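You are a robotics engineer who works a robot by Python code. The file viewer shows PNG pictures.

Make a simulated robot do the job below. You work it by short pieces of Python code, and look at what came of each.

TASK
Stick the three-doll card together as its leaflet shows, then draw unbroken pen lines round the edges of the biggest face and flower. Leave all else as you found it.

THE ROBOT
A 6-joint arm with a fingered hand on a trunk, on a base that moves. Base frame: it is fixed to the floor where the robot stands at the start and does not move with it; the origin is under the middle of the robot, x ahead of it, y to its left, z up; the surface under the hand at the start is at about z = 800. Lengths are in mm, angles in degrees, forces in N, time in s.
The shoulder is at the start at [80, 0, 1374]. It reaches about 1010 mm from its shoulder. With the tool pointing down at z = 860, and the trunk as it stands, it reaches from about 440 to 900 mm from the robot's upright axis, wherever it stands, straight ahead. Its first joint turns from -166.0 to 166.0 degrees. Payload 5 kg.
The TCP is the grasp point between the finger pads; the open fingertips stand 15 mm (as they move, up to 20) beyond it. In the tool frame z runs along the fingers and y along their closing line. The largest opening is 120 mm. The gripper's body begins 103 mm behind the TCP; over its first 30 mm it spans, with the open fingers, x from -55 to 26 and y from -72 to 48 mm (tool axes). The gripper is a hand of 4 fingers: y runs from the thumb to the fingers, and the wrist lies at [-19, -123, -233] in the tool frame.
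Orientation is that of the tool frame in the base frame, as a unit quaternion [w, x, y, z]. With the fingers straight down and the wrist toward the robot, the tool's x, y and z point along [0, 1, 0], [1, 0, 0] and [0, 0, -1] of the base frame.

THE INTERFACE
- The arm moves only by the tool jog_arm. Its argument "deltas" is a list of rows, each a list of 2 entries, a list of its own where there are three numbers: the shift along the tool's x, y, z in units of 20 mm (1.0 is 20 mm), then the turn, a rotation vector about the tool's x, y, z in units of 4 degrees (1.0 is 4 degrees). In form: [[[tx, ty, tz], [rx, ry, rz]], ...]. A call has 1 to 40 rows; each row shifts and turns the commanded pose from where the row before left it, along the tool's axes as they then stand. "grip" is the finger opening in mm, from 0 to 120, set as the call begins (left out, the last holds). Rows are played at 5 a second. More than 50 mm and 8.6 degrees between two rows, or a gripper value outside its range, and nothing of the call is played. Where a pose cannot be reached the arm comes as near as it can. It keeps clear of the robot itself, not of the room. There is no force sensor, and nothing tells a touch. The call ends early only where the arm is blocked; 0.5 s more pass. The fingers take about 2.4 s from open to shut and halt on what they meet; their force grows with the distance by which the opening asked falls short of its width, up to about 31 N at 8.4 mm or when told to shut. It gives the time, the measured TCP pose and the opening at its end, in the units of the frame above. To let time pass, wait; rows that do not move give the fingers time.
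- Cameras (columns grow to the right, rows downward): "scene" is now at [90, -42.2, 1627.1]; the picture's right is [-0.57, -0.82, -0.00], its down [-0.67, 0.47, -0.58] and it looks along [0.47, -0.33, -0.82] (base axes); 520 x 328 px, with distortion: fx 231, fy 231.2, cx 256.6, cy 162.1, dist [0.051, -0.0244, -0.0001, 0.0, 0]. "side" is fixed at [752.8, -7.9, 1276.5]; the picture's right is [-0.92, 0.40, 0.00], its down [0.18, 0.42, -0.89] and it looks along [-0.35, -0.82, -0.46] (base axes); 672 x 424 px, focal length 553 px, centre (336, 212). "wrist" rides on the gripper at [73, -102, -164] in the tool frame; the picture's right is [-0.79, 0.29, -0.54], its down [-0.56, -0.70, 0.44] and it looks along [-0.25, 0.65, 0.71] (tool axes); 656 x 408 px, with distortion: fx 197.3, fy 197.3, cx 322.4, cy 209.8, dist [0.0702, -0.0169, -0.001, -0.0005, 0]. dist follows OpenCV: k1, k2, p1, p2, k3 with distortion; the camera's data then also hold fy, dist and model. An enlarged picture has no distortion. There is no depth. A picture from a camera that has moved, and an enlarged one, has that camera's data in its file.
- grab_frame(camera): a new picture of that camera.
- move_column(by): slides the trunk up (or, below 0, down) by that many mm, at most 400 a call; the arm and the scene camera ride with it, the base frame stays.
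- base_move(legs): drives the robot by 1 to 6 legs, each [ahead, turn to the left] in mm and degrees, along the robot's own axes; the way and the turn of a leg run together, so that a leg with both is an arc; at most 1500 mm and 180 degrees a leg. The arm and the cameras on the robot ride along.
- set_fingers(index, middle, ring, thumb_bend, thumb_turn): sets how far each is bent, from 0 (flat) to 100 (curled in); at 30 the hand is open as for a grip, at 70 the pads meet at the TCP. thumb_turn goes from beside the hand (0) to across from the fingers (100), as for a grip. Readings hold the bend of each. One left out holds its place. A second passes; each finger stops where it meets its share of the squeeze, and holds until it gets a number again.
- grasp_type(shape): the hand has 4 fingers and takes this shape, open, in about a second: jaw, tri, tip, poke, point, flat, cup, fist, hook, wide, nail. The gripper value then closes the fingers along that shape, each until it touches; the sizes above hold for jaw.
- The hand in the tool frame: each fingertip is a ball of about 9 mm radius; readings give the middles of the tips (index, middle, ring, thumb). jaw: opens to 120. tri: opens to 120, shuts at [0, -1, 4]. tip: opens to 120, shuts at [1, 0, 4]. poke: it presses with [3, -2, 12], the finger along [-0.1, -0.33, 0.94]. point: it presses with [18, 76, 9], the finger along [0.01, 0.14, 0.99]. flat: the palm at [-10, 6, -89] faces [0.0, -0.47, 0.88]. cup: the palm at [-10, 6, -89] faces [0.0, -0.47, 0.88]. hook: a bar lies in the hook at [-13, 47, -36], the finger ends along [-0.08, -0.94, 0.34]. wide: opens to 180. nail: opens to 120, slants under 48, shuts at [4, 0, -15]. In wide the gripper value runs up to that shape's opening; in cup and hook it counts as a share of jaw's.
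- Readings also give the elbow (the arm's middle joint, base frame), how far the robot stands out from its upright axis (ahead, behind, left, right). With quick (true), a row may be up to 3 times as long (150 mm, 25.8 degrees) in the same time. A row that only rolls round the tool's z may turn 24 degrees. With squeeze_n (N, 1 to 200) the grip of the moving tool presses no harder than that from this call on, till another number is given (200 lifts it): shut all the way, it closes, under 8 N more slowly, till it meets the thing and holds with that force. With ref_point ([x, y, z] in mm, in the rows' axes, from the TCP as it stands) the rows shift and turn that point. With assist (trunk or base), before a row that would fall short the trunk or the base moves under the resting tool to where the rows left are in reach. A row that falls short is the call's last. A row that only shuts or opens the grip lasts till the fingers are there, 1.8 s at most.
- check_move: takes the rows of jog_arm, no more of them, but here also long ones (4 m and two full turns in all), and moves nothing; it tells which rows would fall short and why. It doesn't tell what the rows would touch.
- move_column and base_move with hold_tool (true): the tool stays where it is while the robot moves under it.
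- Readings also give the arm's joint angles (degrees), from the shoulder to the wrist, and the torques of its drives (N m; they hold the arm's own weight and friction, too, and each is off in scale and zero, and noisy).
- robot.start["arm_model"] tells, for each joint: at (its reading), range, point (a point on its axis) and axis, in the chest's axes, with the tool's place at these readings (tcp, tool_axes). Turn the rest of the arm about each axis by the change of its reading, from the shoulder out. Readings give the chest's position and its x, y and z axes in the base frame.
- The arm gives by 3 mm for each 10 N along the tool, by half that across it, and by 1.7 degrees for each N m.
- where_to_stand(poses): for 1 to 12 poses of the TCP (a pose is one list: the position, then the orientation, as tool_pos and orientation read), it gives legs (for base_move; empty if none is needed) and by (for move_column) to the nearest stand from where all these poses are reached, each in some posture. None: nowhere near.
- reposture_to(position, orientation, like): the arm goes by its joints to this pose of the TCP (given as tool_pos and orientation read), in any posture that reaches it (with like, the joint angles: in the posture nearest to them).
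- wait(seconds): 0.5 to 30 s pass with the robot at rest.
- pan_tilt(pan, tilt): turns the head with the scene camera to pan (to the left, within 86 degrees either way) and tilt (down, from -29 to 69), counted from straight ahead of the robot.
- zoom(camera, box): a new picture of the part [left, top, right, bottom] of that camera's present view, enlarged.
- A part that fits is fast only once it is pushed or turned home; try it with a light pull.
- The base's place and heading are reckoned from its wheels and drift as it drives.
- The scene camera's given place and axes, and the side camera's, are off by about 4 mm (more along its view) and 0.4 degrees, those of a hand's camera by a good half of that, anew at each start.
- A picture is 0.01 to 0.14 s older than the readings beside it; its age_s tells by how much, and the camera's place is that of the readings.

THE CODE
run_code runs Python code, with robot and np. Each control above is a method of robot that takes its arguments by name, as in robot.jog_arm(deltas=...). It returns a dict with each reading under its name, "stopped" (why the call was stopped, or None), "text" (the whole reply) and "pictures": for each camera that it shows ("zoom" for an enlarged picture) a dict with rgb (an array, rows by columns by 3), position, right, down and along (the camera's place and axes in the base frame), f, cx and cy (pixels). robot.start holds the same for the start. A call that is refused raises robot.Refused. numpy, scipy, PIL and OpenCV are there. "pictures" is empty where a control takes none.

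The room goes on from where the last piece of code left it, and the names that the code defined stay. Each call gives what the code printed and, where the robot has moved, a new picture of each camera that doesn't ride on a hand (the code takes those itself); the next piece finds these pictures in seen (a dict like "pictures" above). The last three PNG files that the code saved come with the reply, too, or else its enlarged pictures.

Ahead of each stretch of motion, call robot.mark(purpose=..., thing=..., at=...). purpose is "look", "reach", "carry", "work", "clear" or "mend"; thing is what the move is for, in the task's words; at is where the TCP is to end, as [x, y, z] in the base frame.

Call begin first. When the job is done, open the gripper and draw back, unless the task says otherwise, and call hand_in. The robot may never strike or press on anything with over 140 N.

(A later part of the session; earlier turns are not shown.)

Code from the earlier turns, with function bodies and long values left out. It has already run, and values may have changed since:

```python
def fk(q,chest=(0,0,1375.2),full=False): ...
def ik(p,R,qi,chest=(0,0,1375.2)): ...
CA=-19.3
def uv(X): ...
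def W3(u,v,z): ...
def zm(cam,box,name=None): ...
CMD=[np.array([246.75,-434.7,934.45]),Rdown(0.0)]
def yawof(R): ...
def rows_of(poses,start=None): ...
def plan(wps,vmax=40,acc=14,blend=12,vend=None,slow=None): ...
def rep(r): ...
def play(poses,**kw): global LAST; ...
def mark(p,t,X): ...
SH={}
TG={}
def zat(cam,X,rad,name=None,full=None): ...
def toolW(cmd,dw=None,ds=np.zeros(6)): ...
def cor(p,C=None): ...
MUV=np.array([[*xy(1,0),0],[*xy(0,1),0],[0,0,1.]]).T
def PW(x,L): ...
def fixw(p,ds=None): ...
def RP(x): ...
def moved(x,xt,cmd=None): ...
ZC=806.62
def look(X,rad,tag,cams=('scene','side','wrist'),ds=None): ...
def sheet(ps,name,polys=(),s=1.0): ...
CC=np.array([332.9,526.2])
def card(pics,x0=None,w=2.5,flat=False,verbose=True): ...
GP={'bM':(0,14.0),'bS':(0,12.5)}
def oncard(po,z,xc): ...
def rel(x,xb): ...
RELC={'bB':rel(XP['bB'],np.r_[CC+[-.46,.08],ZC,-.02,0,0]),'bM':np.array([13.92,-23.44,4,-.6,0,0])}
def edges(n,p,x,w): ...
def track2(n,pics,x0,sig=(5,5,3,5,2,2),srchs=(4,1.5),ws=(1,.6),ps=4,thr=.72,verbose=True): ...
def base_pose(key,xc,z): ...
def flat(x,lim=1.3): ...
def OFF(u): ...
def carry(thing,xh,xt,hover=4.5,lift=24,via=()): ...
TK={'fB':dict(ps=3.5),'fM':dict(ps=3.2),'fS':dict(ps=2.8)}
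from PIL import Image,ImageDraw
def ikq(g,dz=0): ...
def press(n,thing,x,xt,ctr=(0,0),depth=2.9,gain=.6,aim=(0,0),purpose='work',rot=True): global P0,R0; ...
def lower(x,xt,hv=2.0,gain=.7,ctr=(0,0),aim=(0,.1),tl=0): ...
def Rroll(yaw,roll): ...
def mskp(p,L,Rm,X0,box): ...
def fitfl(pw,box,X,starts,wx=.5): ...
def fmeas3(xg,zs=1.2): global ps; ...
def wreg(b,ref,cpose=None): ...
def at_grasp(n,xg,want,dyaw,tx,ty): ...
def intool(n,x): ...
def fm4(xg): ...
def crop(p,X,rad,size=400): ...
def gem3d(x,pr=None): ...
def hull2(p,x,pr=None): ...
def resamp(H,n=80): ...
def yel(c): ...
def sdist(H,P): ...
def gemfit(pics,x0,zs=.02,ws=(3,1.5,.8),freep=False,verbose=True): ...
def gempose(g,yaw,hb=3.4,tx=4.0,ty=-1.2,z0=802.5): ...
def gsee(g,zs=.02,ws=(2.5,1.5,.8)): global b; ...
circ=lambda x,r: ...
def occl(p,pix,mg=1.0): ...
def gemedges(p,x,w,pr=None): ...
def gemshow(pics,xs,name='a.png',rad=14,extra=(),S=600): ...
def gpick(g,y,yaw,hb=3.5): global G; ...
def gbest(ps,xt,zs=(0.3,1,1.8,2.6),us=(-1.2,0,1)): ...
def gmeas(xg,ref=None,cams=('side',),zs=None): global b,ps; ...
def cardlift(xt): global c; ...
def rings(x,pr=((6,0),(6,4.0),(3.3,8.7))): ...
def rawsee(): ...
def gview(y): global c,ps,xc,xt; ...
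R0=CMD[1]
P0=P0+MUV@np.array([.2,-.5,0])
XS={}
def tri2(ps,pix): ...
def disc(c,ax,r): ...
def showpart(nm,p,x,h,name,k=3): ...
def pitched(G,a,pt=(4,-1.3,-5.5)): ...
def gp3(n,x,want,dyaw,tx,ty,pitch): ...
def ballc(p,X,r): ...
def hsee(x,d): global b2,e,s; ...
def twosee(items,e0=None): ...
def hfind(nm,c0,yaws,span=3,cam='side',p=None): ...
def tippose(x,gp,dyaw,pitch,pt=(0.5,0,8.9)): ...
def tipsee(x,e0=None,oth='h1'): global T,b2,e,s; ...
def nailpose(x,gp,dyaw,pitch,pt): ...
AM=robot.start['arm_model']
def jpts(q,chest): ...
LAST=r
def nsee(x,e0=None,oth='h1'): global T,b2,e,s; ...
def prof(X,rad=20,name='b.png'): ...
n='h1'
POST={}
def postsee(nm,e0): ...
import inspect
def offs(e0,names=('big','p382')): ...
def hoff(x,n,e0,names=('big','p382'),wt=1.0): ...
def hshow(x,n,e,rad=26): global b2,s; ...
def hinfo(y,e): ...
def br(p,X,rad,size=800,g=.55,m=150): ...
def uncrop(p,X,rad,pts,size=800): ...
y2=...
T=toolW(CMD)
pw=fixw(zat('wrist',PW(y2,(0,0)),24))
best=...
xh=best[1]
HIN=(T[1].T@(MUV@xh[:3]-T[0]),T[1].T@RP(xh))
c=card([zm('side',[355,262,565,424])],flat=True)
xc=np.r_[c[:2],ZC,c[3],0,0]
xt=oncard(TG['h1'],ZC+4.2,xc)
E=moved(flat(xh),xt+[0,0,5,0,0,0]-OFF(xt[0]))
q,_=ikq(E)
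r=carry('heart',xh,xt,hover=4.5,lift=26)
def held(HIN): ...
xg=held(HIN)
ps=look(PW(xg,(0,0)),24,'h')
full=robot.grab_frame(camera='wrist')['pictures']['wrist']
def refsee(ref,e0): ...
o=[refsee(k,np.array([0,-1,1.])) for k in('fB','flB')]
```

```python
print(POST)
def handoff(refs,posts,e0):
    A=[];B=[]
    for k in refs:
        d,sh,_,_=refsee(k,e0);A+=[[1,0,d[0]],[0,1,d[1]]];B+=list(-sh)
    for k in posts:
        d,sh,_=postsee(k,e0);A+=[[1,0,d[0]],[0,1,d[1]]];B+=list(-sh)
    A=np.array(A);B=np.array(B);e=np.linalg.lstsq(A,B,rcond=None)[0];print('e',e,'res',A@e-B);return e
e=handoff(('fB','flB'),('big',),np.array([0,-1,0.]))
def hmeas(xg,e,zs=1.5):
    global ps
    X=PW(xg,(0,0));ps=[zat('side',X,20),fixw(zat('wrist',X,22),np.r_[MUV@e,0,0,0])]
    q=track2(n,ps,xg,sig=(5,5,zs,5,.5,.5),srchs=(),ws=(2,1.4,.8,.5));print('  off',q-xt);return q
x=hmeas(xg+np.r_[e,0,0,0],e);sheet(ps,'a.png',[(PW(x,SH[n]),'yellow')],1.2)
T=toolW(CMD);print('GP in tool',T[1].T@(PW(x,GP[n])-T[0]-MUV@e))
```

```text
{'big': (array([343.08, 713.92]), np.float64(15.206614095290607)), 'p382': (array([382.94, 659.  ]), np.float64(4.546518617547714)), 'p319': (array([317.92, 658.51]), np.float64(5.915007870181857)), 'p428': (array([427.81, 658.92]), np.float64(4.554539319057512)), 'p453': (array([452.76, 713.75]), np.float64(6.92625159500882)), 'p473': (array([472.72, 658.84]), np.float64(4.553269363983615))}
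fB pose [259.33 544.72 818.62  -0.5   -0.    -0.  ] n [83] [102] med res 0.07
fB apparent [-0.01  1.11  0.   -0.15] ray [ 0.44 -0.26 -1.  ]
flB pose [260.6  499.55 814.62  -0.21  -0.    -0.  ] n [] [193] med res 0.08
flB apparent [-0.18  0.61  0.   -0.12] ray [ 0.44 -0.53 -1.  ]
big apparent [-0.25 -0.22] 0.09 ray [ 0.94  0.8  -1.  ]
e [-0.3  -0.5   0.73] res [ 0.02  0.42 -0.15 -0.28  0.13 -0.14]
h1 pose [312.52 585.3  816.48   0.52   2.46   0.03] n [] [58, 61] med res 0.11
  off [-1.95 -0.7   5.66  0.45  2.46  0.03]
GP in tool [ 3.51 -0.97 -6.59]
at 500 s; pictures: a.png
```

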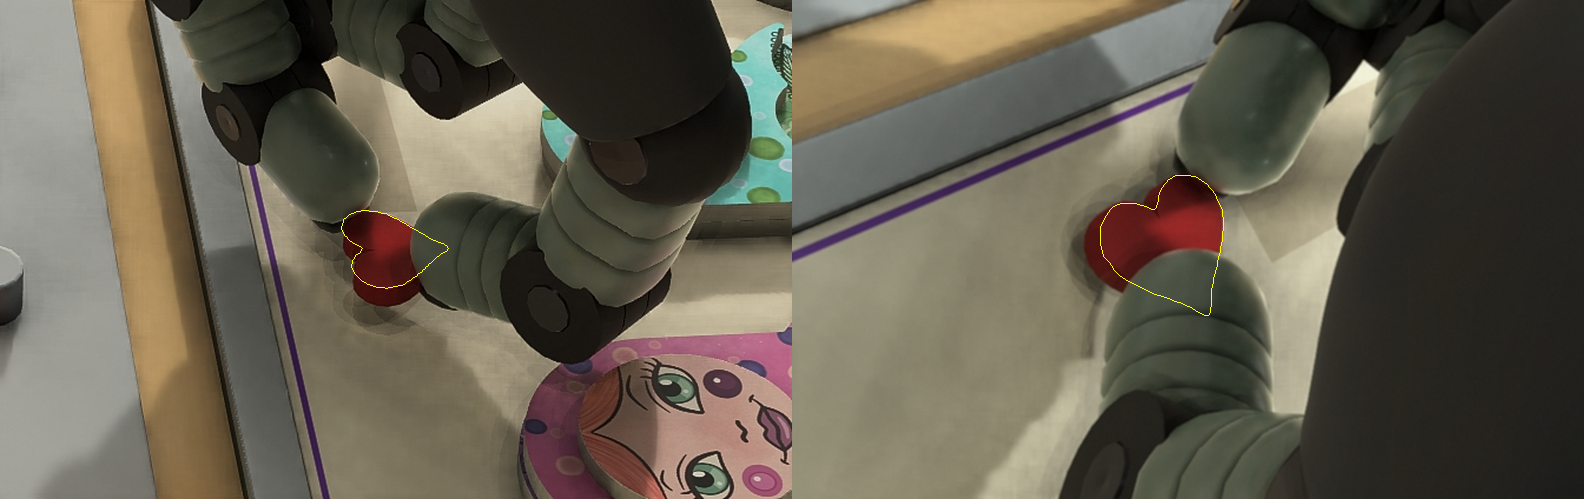

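```python
r=lower(x,xt,hv=1.3,gain=.9,aim=(0,0));print(r['joint torques'])
e=handoff(('fB','flB'),('big',),e)
x=hmeas(xt+[0,0,1.3,0,0,0],e);sheet(ps,'a.png',[(PW(x,SH[n]),'yellow'),(PW(xt-[0,0,4.2,0,0,0],SH[n]),'cyan')],1.2)
T=toolW(CMD);print('GP in tool',T[1].T@(PW(x,GP[n])-T[0]-MUV@e));prof(PW(x,(0,0))-[0,0,1],26)
```

```text
t 501.3 stop None uvz [320.81 584.9 ] 804.2 yaw -54.83 err uvz [-0.29  0.51] -1.9 rot [-0.33 -0.18  0.28] gap 12.7 tips [4.8, 13.7, -14.5] [2.8, -18.4, -16.5] chest 1159.9 j6 -100.0
[0.42, 28.51, -0.02, 8.96, -0.27, 0.93, -0.07]
fB pose [259.15 543.84 818.62  -0.5   -0.    -0.  ] n [85] [100] med res 0.07
fB apparent [-0.18  0.23  0.   -0.15] ray [ 0.45 -0.28 -1.  ]
flB pose [260.46 498.73 814.62  -0.33  -0.    -0.  ] n [] [173] med res 0.07
flB apparent [-0.32 -0.21  0.   -0.24] ray [ 0.44 -0.56 -1.  ]
big apparent [-0.56 -1.12] 0.1 ray [ 0.96  0.82 -1.  ]
e [-0.13  0.37  0.79] res [ 0.04  0.38 -0.1  -0.28  0.06 -0.1 ]
h1 pose [314.12 586.74 812.45   0.25   2.58   0.05] n [] [62, 60] med res 0.1
  off [-0.35  0.74  1.63  0.19  2.58  0.05]
GP in tool [ 3.64 -1.27 -6.85]
at 501 s; pictures: scene, side, a.png, b.png
```

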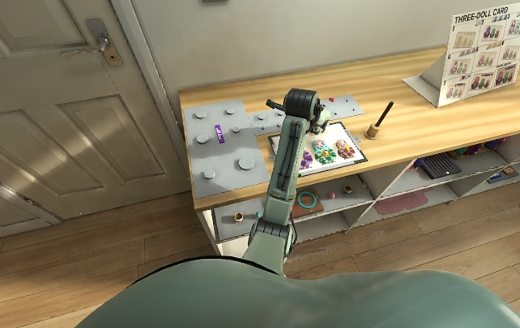

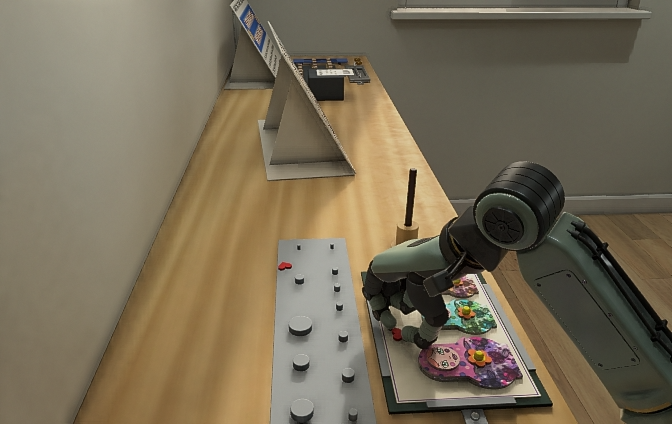

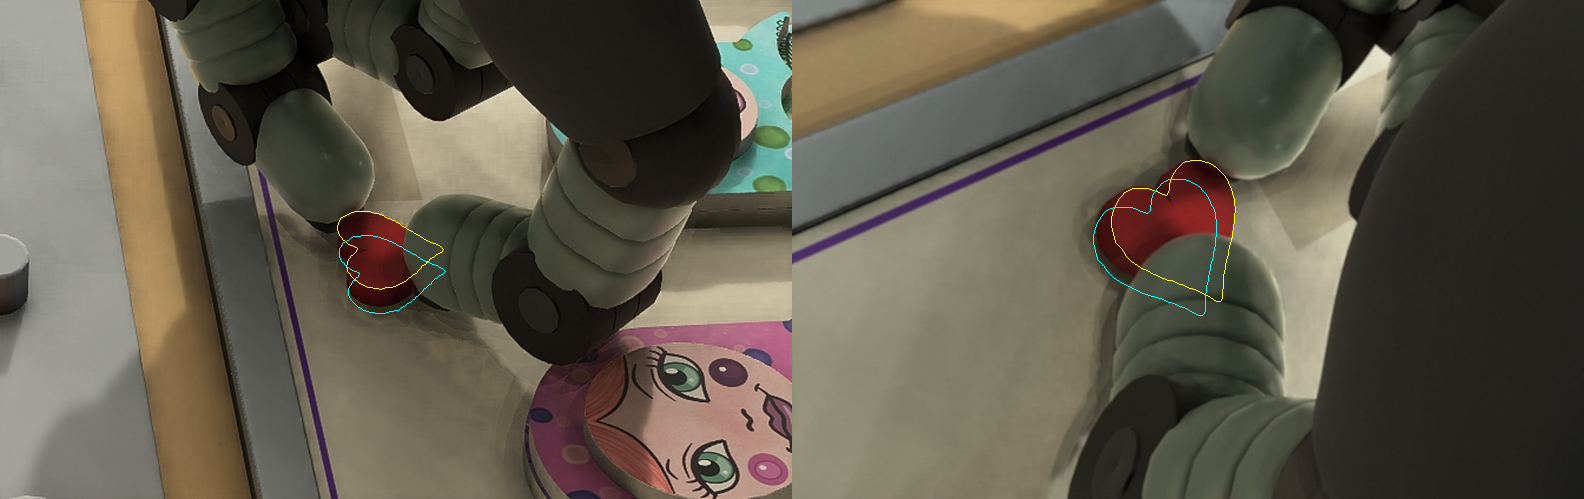

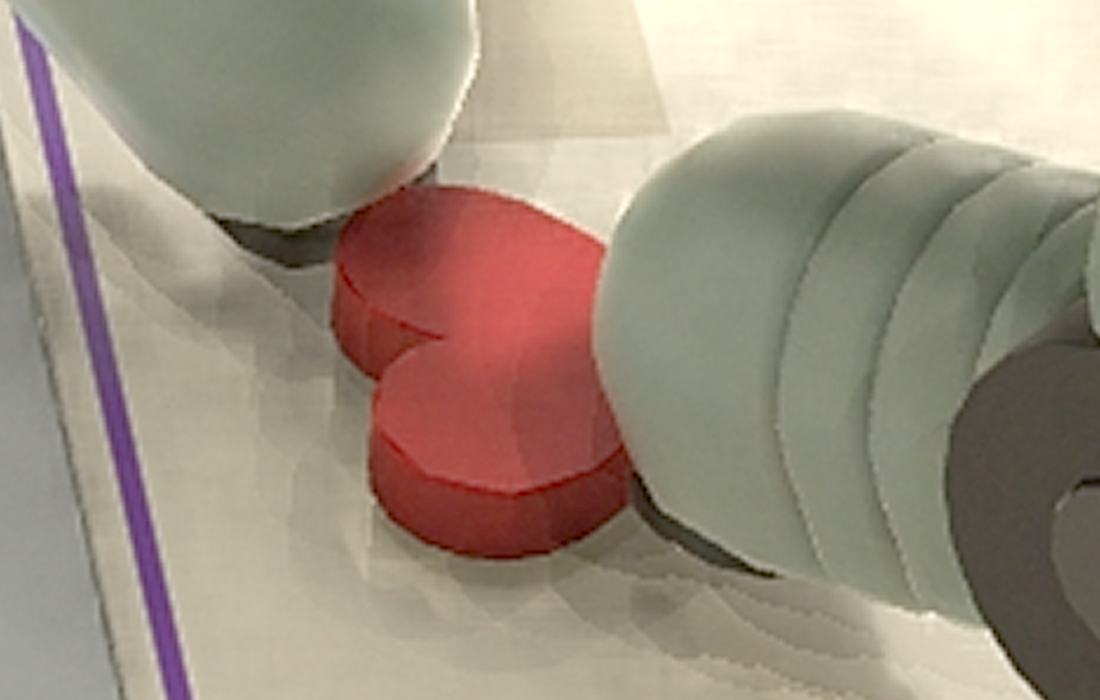

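```python
y=x.copy();y[4:]=0
r=press(n,'heart',y,xt,ctr=(0,0),depth=3.9,gain=.7,rot=False)
e=handoff(('fB','flB'),('big',),e+[0,0,1.5])
x=hmeas(xt.copy(),e,zs=.3);sheet(ps,'a.png',[(PW(x,SH[n]),'yellow'),(PW(xt-[0,0,4.2,0,0,0],SH[n]),'cyan')],1.2)
T=toolW(CMD);print('GP in tool',T[1].T@(PW(x,GP[n])-T[0]-MUV@e));prof(PW(x,(0,0))-[0,0,1],26)
```

```text
t 502.8 stop None uvz [320.97 584.75] 800.8 yaw -54.72 err uvz [-0.38  0.86] 0.22 rot [-0.23 -0.05  0.39] gap 12.7 tips [4.8, 13.7, -14.5] [1.7, -17.8, -17.5] chest 1159.9 j6 -99.9
[0.59, 24.74, -0.14, 6.89, -0.12, 0.4, -0.19]
fB pose [257.26 545.43 818.62  -0.6    0.     0.  ] n [84] [93] med res 0.18
fB apparent [-2.07  1.82 -0.   -0.25] ray [ 0.46 -0.29 -1.  ]
flB pose [259.61 500.51 814.62  -3.1   -0.     0.  ] n [] [82] med res 0.16
flB apparent [-1.17  1.57 -0.   -3.01] ray [ 0.46 -0.58 -1.  ]
big apparent [-3.66 -3.27] 0.08 ray [ 0.99  0.85 -1.  ]
e [-0.07 -0.02  3.72] res [-0.43  0.74  0.47 -0.6  -0.04 -0.14]
h1 pose [313.64 585.78 811.26  -0.08   0.87   0.91] n [] [74, 64] med res 0.07
  off [-0.83 -0.21  0.44 -0.14  0.87  0.91]
GP in tool [ 4.04 -1.93 -8.18]
at 503 s; pictures: scene, side, a.png, b.png
```

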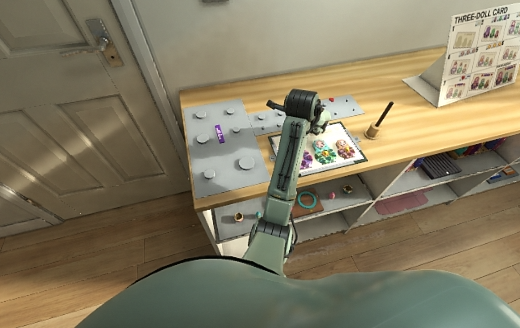

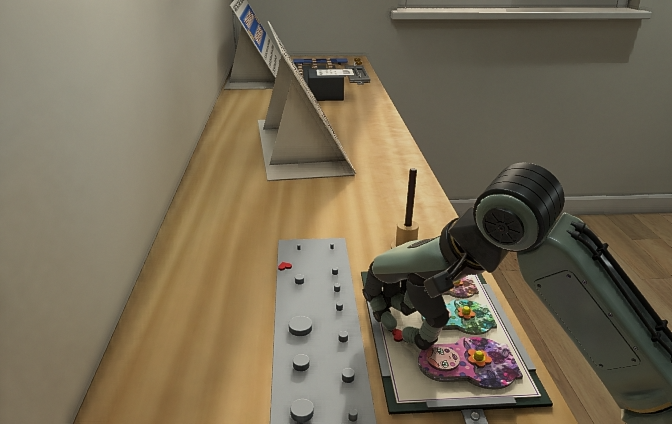

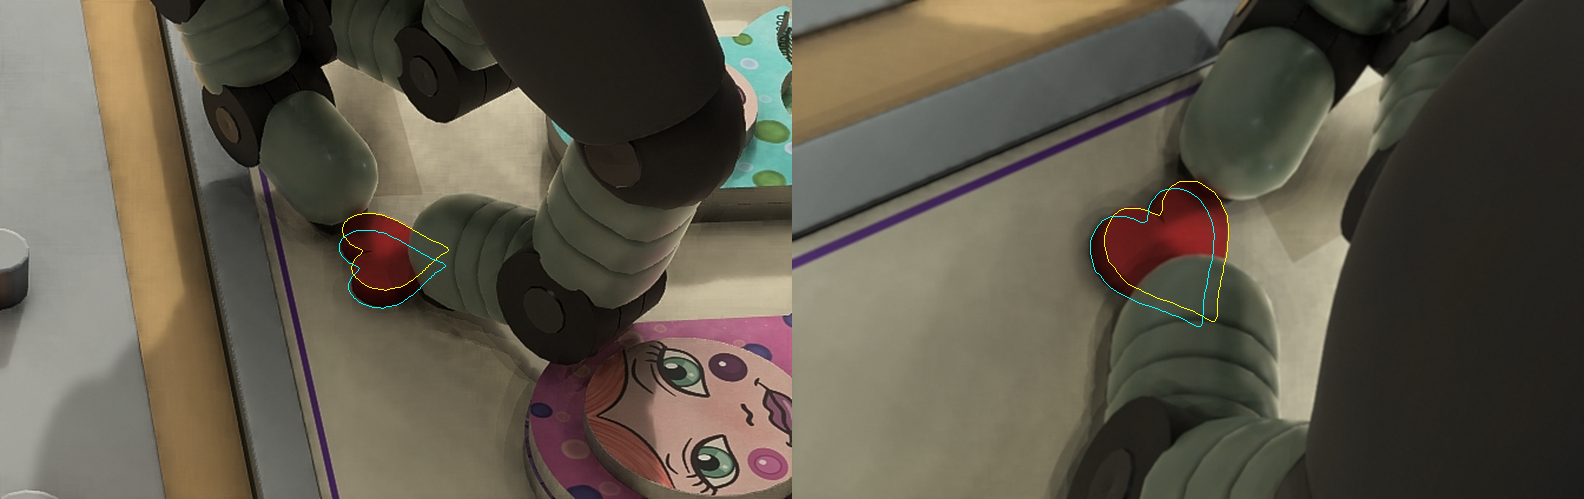

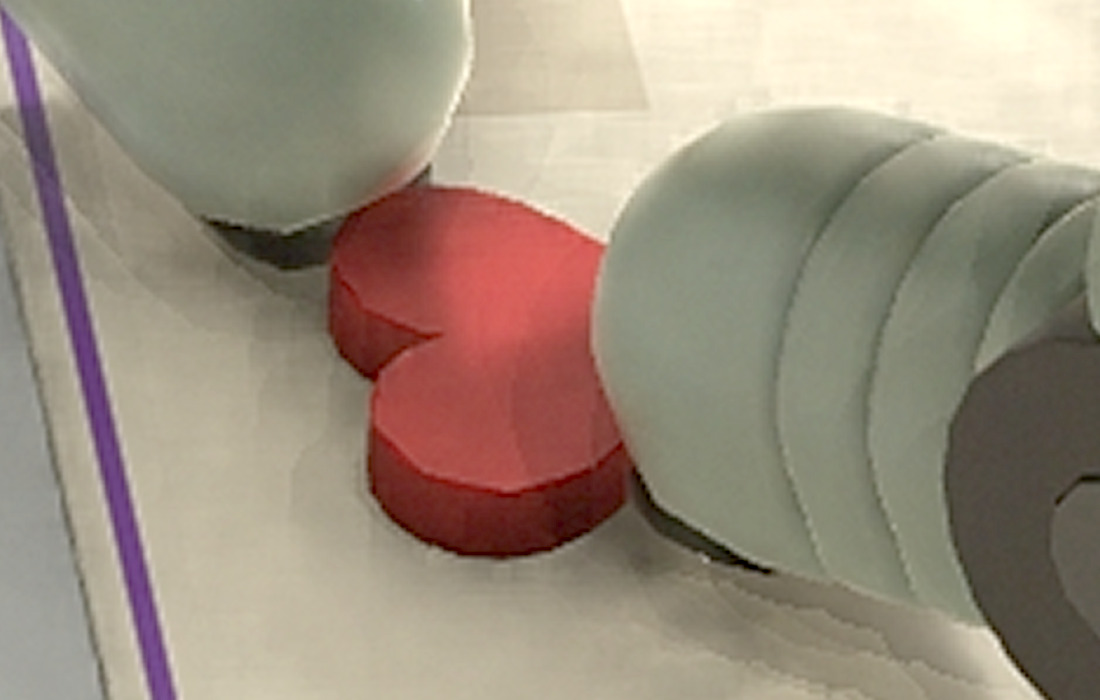

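```python
def sidefit(n,xg):
    p=zat('side',PW(xg,(0,0)),20);q=xg.copy();q[2]=xt[2];q[4:]=0
    return track2(n,[p],q,sig=(8,8,.005,5,.001,.001),srchs=(),ws=(2,1.2,.8,.5),verbose=False),p
def sidecard():return card([zm('side',[355,262,565,424])],flat=False,verbose=False)
q0,p=sidefit(n,xt);c0=sidecard();print('pressed',q0-xt,c0-xc);Xh=PW(xt,(0,0));ims=[br(p,Xh,24,530)]
for i,z in enumerate((.6,1.8)):
    r=play([(P0+[0,0,d],R0) for d in((-2.4,-1.0) if i==0 else ())+(z,z)],grip=0,squeeze_n=2);print(r['joint torques'])
    q,p=sidefit(n,q0);c=sidecard();print(z,'heart',q-xt,'card',c-xc);ims.append(br(p,Xh,24,530))
    if np.linalg.norm((q-q0)[:2])>1:break
Image.fromarray(np.hstack(ims)).save('a.png')
```

```text
pressed [-0.27 -0.47 -0.    0.36  0.    0.  ] [-0.03  0.06  0.16  0.04  0.11 -0.08]
t 503.7 stop None uvz [321.47 583.02] 802.5 yaw -54.71 err uvz [ 0.13 -0.87] -2.58 rot [-0.35 -0.06  0.39] gap 11.4 tips [4.5, 14.0, -13.7] [2.7, -17.8, -17.5] chest 1159.9 j6 -100.0
[0.16, 27.71, -0.42, 9.43, -0.41, 0.9, 0.05]
0.6 heart [-0.47 -0.72 -0.    0.21  0.    0.  ] card [-0.13 -0.11  0.34  0.08  0.14 -0.12]
t 504.4 stop None uvz [321.95 584.67] 802.5 yaw -54.72 err uvz [0.61 0.78] -3.78 rot [-0.23 -0.05  0.39] gap 10.8 tips [4.5, 14.0, -13.7] [2.7, -17.8, -17.5] chest 1159.9 j6 -100.0
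[-0.19, 28.21, -0.24, 9.24, 0.14, 0.79, 0.02]
1.8 heart [-0.14 -0.43 -0.    0.45  0.    0.  ] card [ 0.01  0.2   0.3   0.15  0.21 -0.06]
at 504 s; pictures: scene, side, a.png
```

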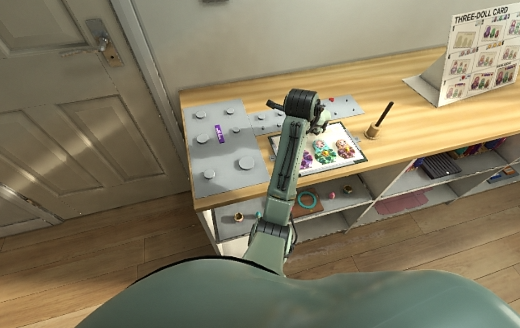

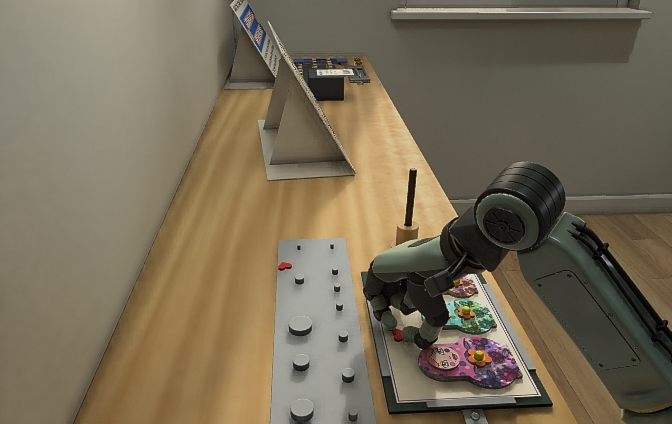

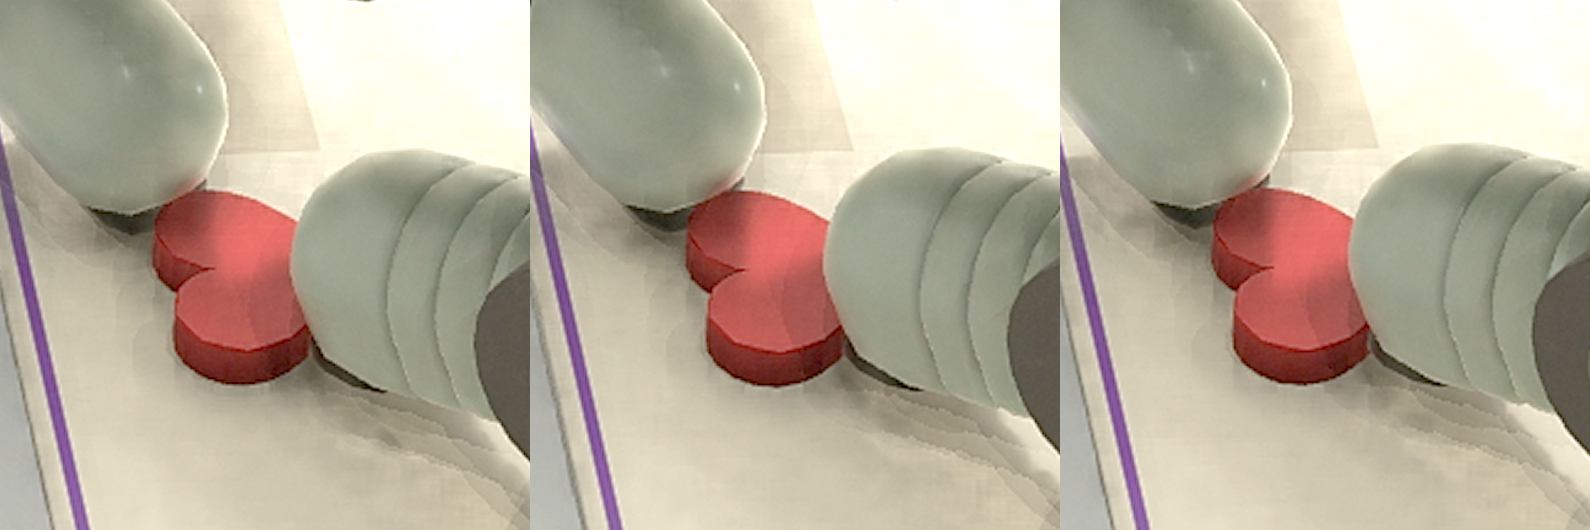

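```python
r=play([(P0+[0,0,2.8],R0)]*2);print(r['joint torques'])
q,p=sidefit(n,q0);c=sidecard();print('heart',q-xt,'card',c-xc,'card here',PW(c,uv(Xh)-CC)-PW(c0,uv(Xh)-CC));ims=[ims[0],ims[-1],br(p,Xh,24,530)]
Image.fromarray(np.hstack(ims)).save('a.png')
```

```text
t 505.1 stop None uvz [321.37 585.73] 805.9 yaw -54.72 err uvz [0.02 1.85] -1.38 rot [-0.23 -0.05  0.39] gap 10.3 tips [4.5, 14.0, -13.7] [2.9, -17.6, -16.2] chest 1159.9 j6 -100.2
[0.34, 27.22, -0.45, 9.58, -0.13, 0.72, -0.03]
heart [ 1.26 -1.13 -0.    0.7   0.    0.  ] card [-0.03 -0.19  0.98  0.09  0.66 -0.06] card here [-0.24  0.14  1.4 ]
at 505 s; pictures: scene, side, a.png
```

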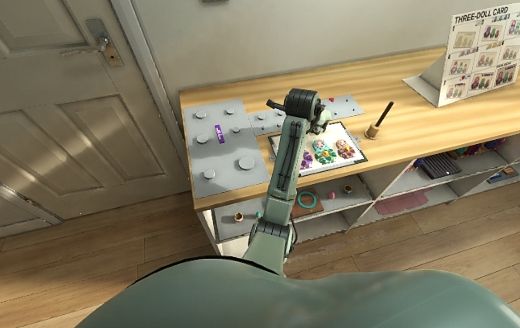

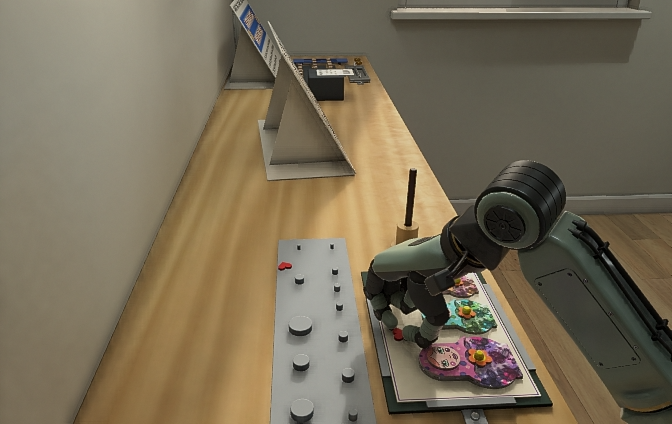

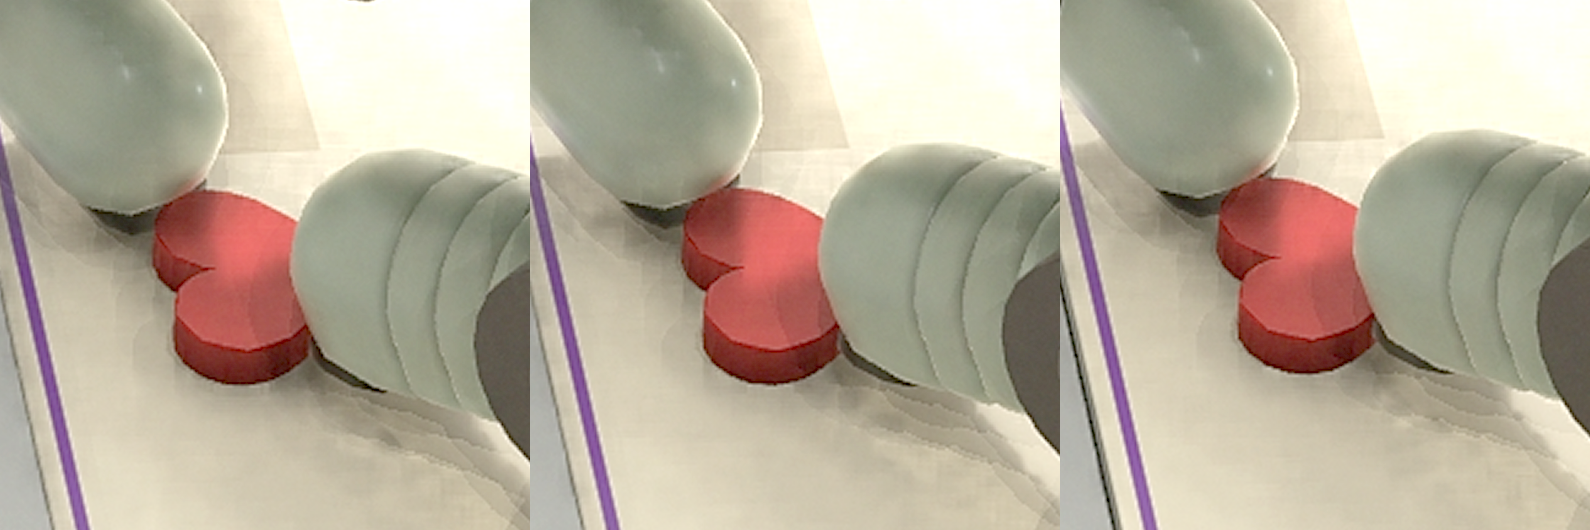

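```python
x2,p=hfind('h2',(494,736),(98,110,122));sheet([p,zat('side',W3(480,715,805),50)],'a.png',[(PW(x2,SH['h2']),'yellow')],1.2)
GP2=(-2.6,1.25)
Gp=nailpose(x2,GP2,-135,0,(2.6,-1.0,-7.6));print('pick',uv(Gp[0]),Gp[0][2],yawof(Gp[1])-CA)
xt2=oncard(TG['h2'],ZC+4.2,xc);Gt=nailpose(xt2,GP2,-135,0,(2.6,-1.0,-6.8));print('place',uv(Gt[0]),Gt[0][2],yawof(Gt[1])-CA)
for h in(-60,-30,0,40,80,120,160,200,240):print(1160+h,ikq(Gp,-h),ikq(Gt,-h))
```

```text
(105, array([495.72, 737.13, 806.75, 109.2 ,  -0.  ,   0.  ]))
pick [498.99 733.47] 801.2555692060614 -25.674275655154208
place [437.66 583.77] 805.682402827641 -134.9066861648558
Traceback (most recent call last):
  File "code104", line 2, in ikq
    q,e_=ik(g[0]+[0,0,dz],g[1],LAST['joint angles'],LAST['chest position']);return q.round(0),round(e_,1)
         ~~^^^^^^^^^^^^^^^^^^^^^^^^^^^^^^^^^^^^^^^^^^^^^^^^^^^^^^^^^^^^^^^^
  File "code9", line 22, in ik
    s=least_squares(f,np.clip(np.array(qi)[JI],lo+.1,hi-.1),bounds=(lo,hi),max_nfev=40)
  File "code9", line 19, in f
    q=np.zeros(7);q[JI]=x;T=fk(q,chest)
                            ~~^^^^^^^^^
  File "code9", line 10, in fk
    R=Rot.from_rotvec(AX[i]/np.linalg.norm(AX[i])*np.radians(q[i]-q0[i])).as_matrix()
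                                                                  ~~^^^
IndexError: index 6 is out of bounds for axis 0 with size 6
at 505 s; pictures: a.png
```

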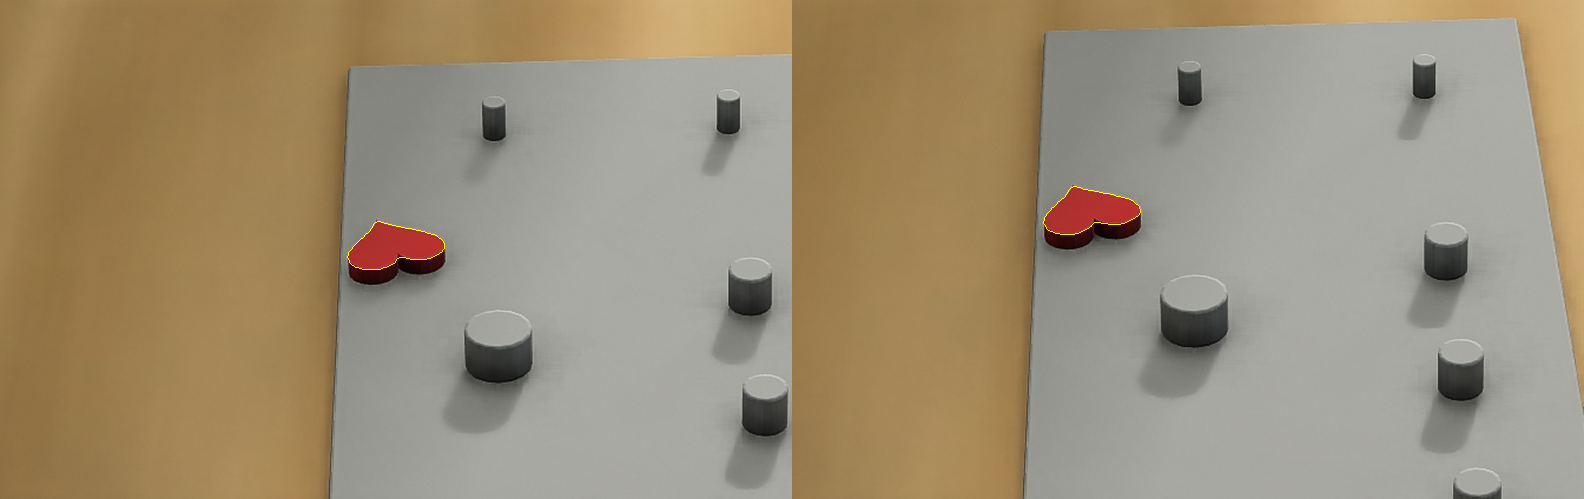

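```python
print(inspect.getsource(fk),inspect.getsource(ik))
q0=np.array(AM['at'],float)
print(fk(np.array(LAST['joint angles']),LAST['chest position']),LAST['tool_pos'])
for h in(-60,-30,0,40,80,120,160,200,240):print(1160+h,ikq(Gp,-h),ikq(Gt,-h))
```

```text
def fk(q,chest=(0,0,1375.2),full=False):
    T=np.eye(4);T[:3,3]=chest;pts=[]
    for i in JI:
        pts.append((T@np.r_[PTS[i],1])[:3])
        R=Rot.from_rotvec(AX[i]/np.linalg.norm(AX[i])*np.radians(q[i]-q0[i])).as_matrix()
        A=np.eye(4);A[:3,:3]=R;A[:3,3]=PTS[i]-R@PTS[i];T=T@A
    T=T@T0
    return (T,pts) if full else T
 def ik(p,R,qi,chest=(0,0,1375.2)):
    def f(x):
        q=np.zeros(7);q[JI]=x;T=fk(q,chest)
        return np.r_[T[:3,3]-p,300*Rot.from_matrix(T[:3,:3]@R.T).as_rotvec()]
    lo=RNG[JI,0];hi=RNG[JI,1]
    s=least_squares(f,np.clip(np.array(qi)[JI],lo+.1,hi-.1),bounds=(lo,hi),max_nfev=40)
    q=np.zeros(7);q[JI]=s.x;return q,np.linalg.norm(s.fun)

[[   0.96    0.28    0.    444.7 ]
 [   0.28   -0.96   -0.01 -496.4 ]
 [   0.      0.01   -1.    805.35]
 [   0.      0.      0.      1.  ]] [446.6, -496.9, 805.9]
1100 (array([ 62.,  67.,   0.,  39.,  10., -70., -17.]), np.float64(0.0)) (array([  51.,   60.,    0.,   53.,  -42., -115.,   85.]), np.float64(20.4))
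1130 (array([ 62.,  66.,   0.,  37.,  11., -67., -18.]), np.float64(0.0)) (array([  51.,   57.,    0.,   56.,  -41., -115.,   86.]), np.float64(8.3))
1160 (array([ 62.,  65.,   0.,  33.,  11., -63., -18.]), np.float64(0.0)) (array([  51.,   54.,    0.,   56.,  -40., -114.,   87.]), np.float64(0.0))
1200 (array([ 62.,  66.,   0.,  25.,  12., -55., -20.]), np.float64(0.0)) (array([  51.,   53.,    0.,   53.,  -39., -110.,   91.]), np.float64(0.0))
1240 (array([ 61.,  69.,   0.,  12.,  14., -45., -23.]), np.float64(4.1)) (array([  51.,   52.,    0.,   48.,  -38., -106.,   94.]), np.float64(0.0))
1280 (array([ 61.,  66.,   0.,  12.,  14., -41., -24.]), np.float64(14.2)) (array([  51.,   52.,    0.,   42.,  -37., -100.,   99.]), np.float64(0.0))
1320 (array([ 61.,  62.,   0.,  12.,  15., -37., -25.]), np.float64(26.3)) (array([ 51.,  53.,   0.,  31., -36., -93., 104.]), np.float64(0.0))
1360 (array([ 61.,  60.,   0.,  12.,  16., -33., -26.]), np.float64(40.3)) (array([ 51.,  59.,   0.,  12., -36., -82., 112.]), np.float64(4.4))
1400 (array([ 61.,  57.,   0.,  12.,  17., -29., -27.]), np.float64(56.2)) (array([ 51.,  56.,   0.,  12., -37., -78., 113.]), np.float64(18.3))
at 505 s; pictures: none, as the robot has not moved
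```

```python
mark('clear','heart',P0+[0,0,48])
r=play([(P0+[0,0,d],R0) for d in(1.6,.7)])
r=play([(P0+[0,0,d],R0) for d in(.6,.8,2.0,4.5,8)],grip=17,squeeze_n=8)
z0=LAST['chest position'][2];tp0=np.array(LAST['tool_pos'])
r=robot.move_column(by=40);print(r['stopped'],r['chest position'],r['tool_pos'],np.array(r['tool_pos'])-tp0);CMD[0]=CMD[0]+[0,0,r['chest position'][2]-z0];LAST=r;rep(r)
c=sidecard();print('card',c-xc);c=card([zm('side',[355,262,565,424])],flat=True);xc=np.r_[c[:2],ZC,c[3],0,0]
xt=oncard(TG['h1'],ZC+4.2,xc);q,p=sidefit('h1',xt);print('h1 off',q-xt);sheet([p],'a.png',[(PW(q,SH['h1']),'yellow')],1.2)
```

```text
t 505.7 stop None uvz [320.73 584.24] 803.9 yaw -54.72 err uvz [-0.62  0.35] -1.28 rot [-0.23 -0.05  0.39] gap 10.3 tips [4.5, 14.0, -13.7] [2.9, -17.6, -16.2] chest 1159.9 j6 -100.0
t 507.8 stop None uvz [320.93 583.36] 809.6 yaw -54.72 err uvz [-0.42 -0.53] -2.88 rot [-0.23 -0.05  0.39] gap 18.9 tips [4.0, 18.5, -14.8] [3.6, -20.3, -17.2] chest 1159.9 j6 -100.9
None [1.1, -0.4, 1199.9] [444.7, -497.4, 849.6] [ 0.2 -1.7 40. ]
t 508.9 stop None uvz [322.47 584.11] 849.6 yaw -54.72 err uvz [1.12 0.22] -2.88 rot [-0.12 -0.03  0.39] gap 18.8 tips [4.8, 18.1, -14.8] [2.5, -19.4, -17.0] chest 1199.9 j6 -100.8
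card [-0.1  -0.4   0.16  0.05  0.1  -0.03]
card d [-0.5  -0.45 -0.    0.    0.   -0.  ] n [336] res 0.04
h1 off [-0.39 -0.41 -0.    0.19  0.    0.  ]
at 509 s; pictures: scene, side, a.png
```

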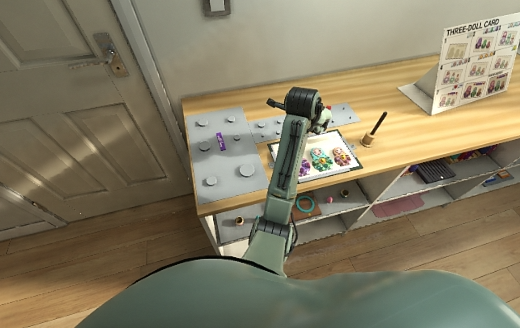

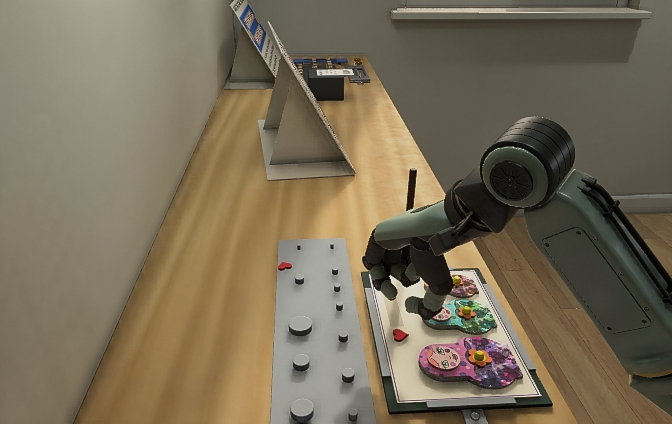

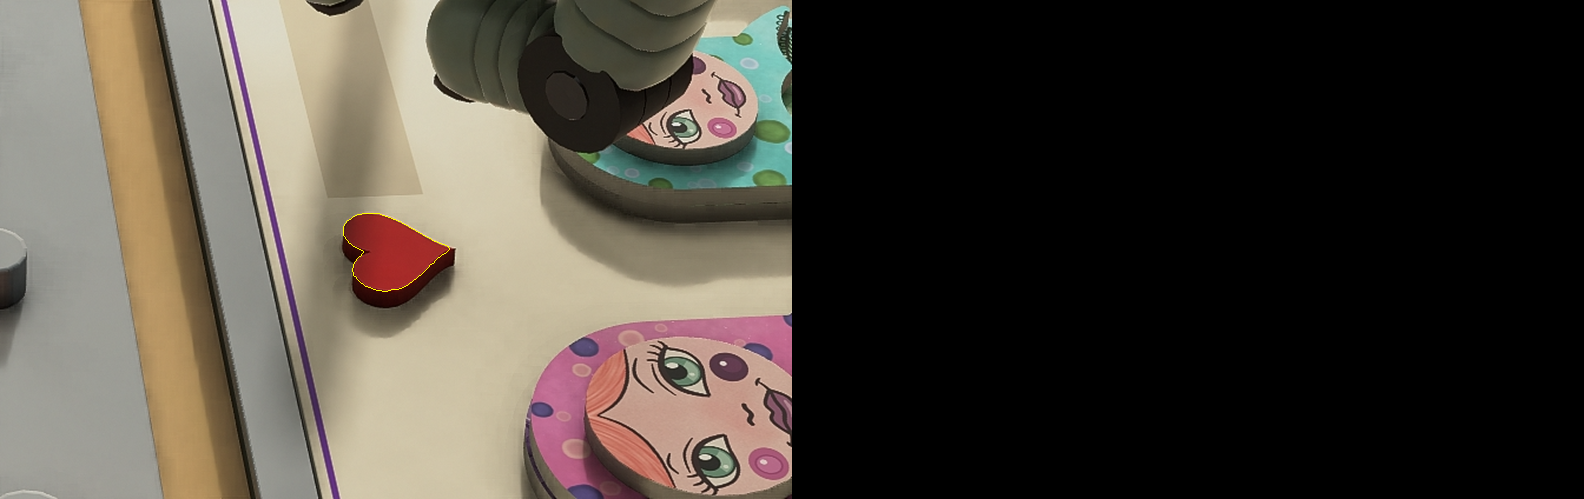

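```python
RELC['h1']=rel(q,xc)
n='h2';x=x2.copy();XS['h2']=x2.copy();GP['h2']=(-2.6,1.3)
G0=nailpose(x,GP[n],-132,0,(2.6,-1.0,-7.2));e=np.array([-.5,0,1.8]);G=(G0[0]-MUV@e,G0[1])
mark('reach','heart',G[0])
B=G[0]+[0,0,26];pl=plan([(B,G[1]),(G[0]+[0,0,8],G[1])],vmax=40,acc=12,blend=9,slow=(5,4));pl.append(pl[-1])
c=robot.check_move(deltas=rows_of(pl));print(c['text'][:200])
assert 'every row is in reach' in c['text']
r=play(pl,grip=21);print(r['joint angles'],r['joint torques'])
e,t=hoff(x,n,e,names=('big','p453','p428'),wt=2);hshow(x,n,e)
```

```text
every row is in reach
fingertips at the last pose, as now bent (base frame): [[546.0, -721.0, 822.0], [518.0, -718.0, 862.0], [501.0, -732.0, 873.0], [517.0, -698.0, 824.0]]
t 512.0 stop None uvz [498.07 734.07] 806.3 yaw -22.29 err uvz [-1.38  0.48] -1.56 rot [-0.24 -0.07  0.39] gap 22.0 tips [4.0, 19.8, -15.1] [1.9, -21.3, -16.6] chest 1199.9 j6 -55.3
[61.9, 67.0, 0.0, 23.1, 14.5, -55.3, -25.0] [0.45, 43.91, 0.01, 11.09, 0.9, 0.8, 0.03]
big apparent [1.5  0.47] 0.1 ray [-0.3  0.3 -1. ]
p453 apparent [ 1.02 -0.29] 0.09 ray [ 0.39  0.3  -1.  ]
p428 apparent [0.81 0.32] 0.01 ray [ 0.23 -0.04 -1.  ]
h2 pose [496.34 736.28 806.75 109.1   -0.     0.  ] n [] [82] med res 0.1
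e [-1.34  0.01  1.22] [-0.21  0.84  0.16  0.08 -0.25  0.28  0.07 -0.3 ]
heart in tool [ 1.84 -0.7   0.22]
at 512 s; pictures: scene, side, a.png, b.png
```

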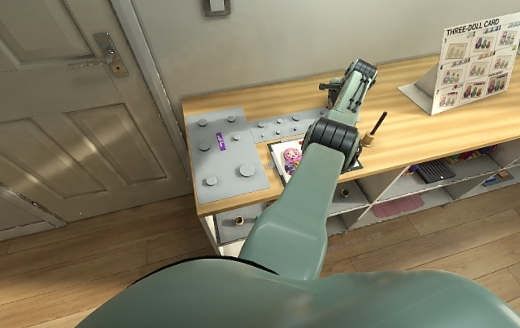

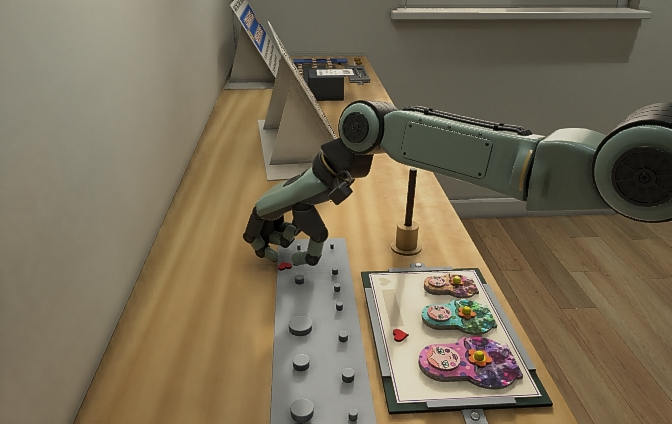

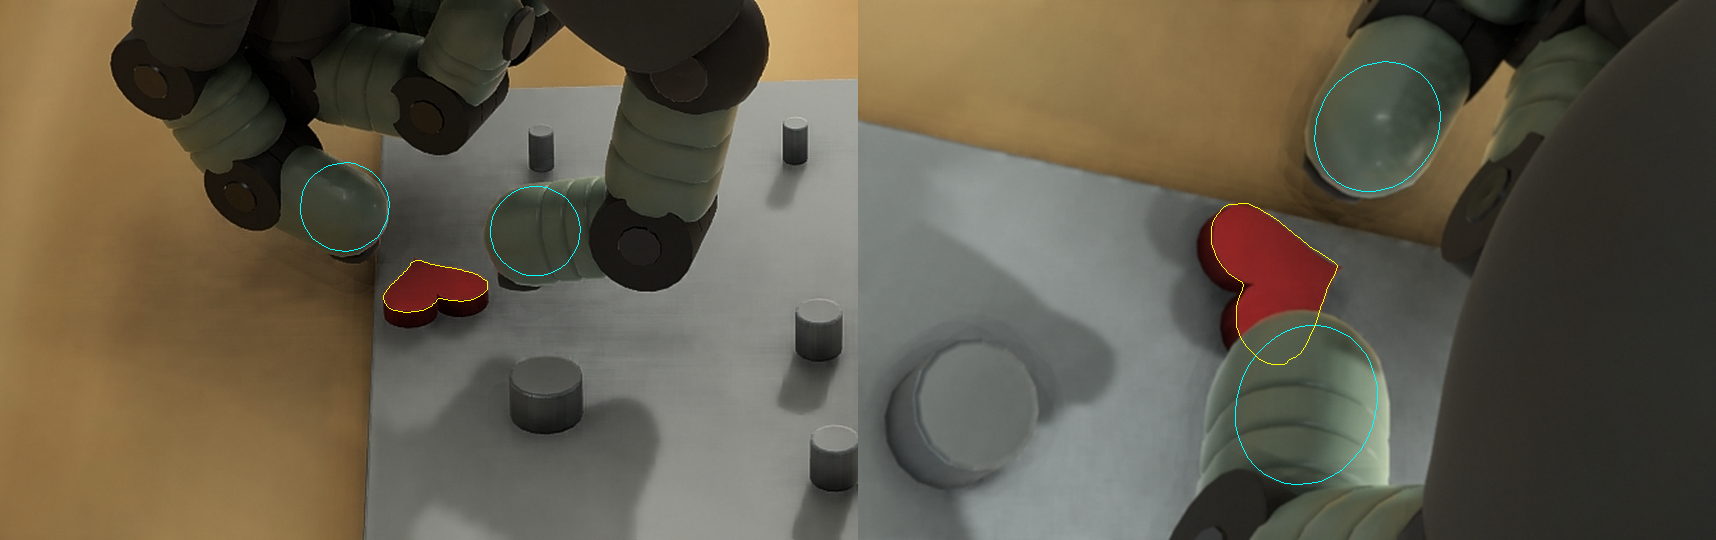

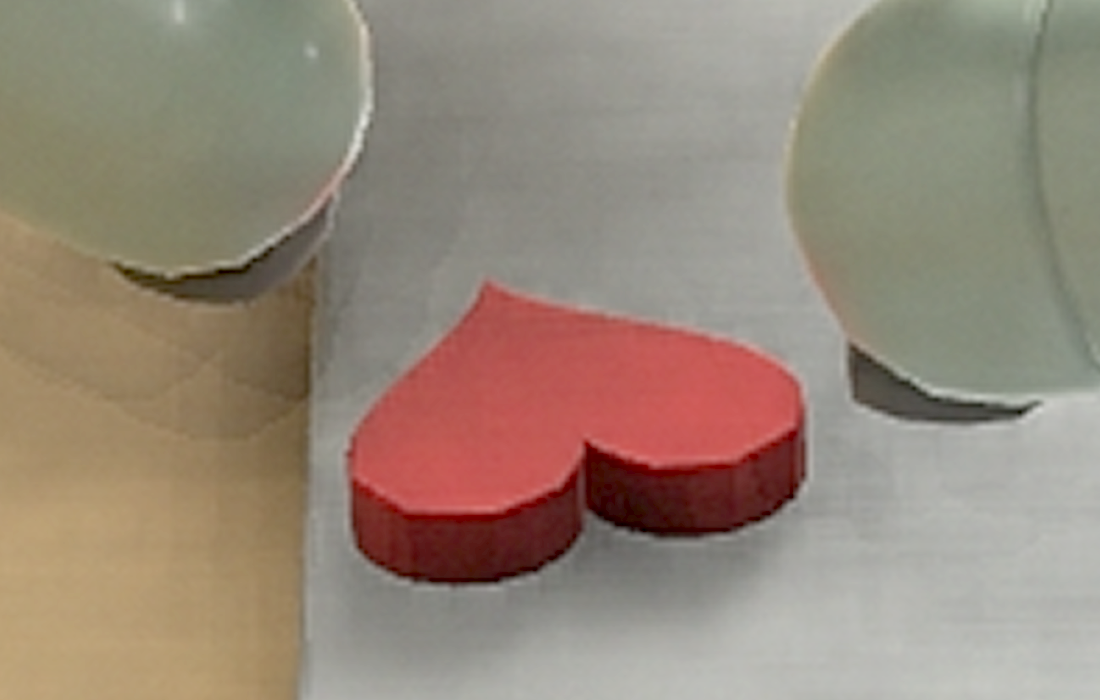

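```python
d=CMD[1]@(t-np.array([2.6,-1.0,-6.6]));G=(CMD[0]+d,CMD[1])
pl=plan([(G[0]+[0,0,4],G[1]),G],vmax=3,acc=3,blend=1.5);r=play(pl+[pl[-1]]);print(r['joint torques'])
e,t=hoff(x,n,e,names=('big','p453','p428'),wt=2);hshow(x,n,e)
```

```text
t 513.0 stop None uvz [500.46 734.81] 799.8 yaw -22.29 err uvz [0.18 1.21] -1.24 rot [-0.24 -0.07  0.39] gap 22.0 tips [4.0, 19.8, -15.1] [1.9, -21.3, -16.6] chest 1199.9 j6 -52.0
[0.11, 43.02, -0.05, 11.09, 0.88, 0.76, -0.01]
big apparent [0.91 0.36] 0.1 ray [-0.32  0.32 -1.  ]
p453 apparent [ 0.35 -0.33] 0.09 ray [ 0.4   0.32 -1.  ]
p428 apparent [0.23 0.18] 0.01 ray [ 0.24 -0.05 -1.  ]
h2 pose [495.85 736.22 806.75 109.08  -0.     0.  ] n [] [86] med res 0.07
e [-0.74  0.12  1.06] [-0.17  0.82  0.04  0.13 -0.25  0.26  0.1  -0.3 ]
heart in tool [ 3.11 -1.34 -6.76]
at 513 s; pictures: scene, side, a.png, b.png
```

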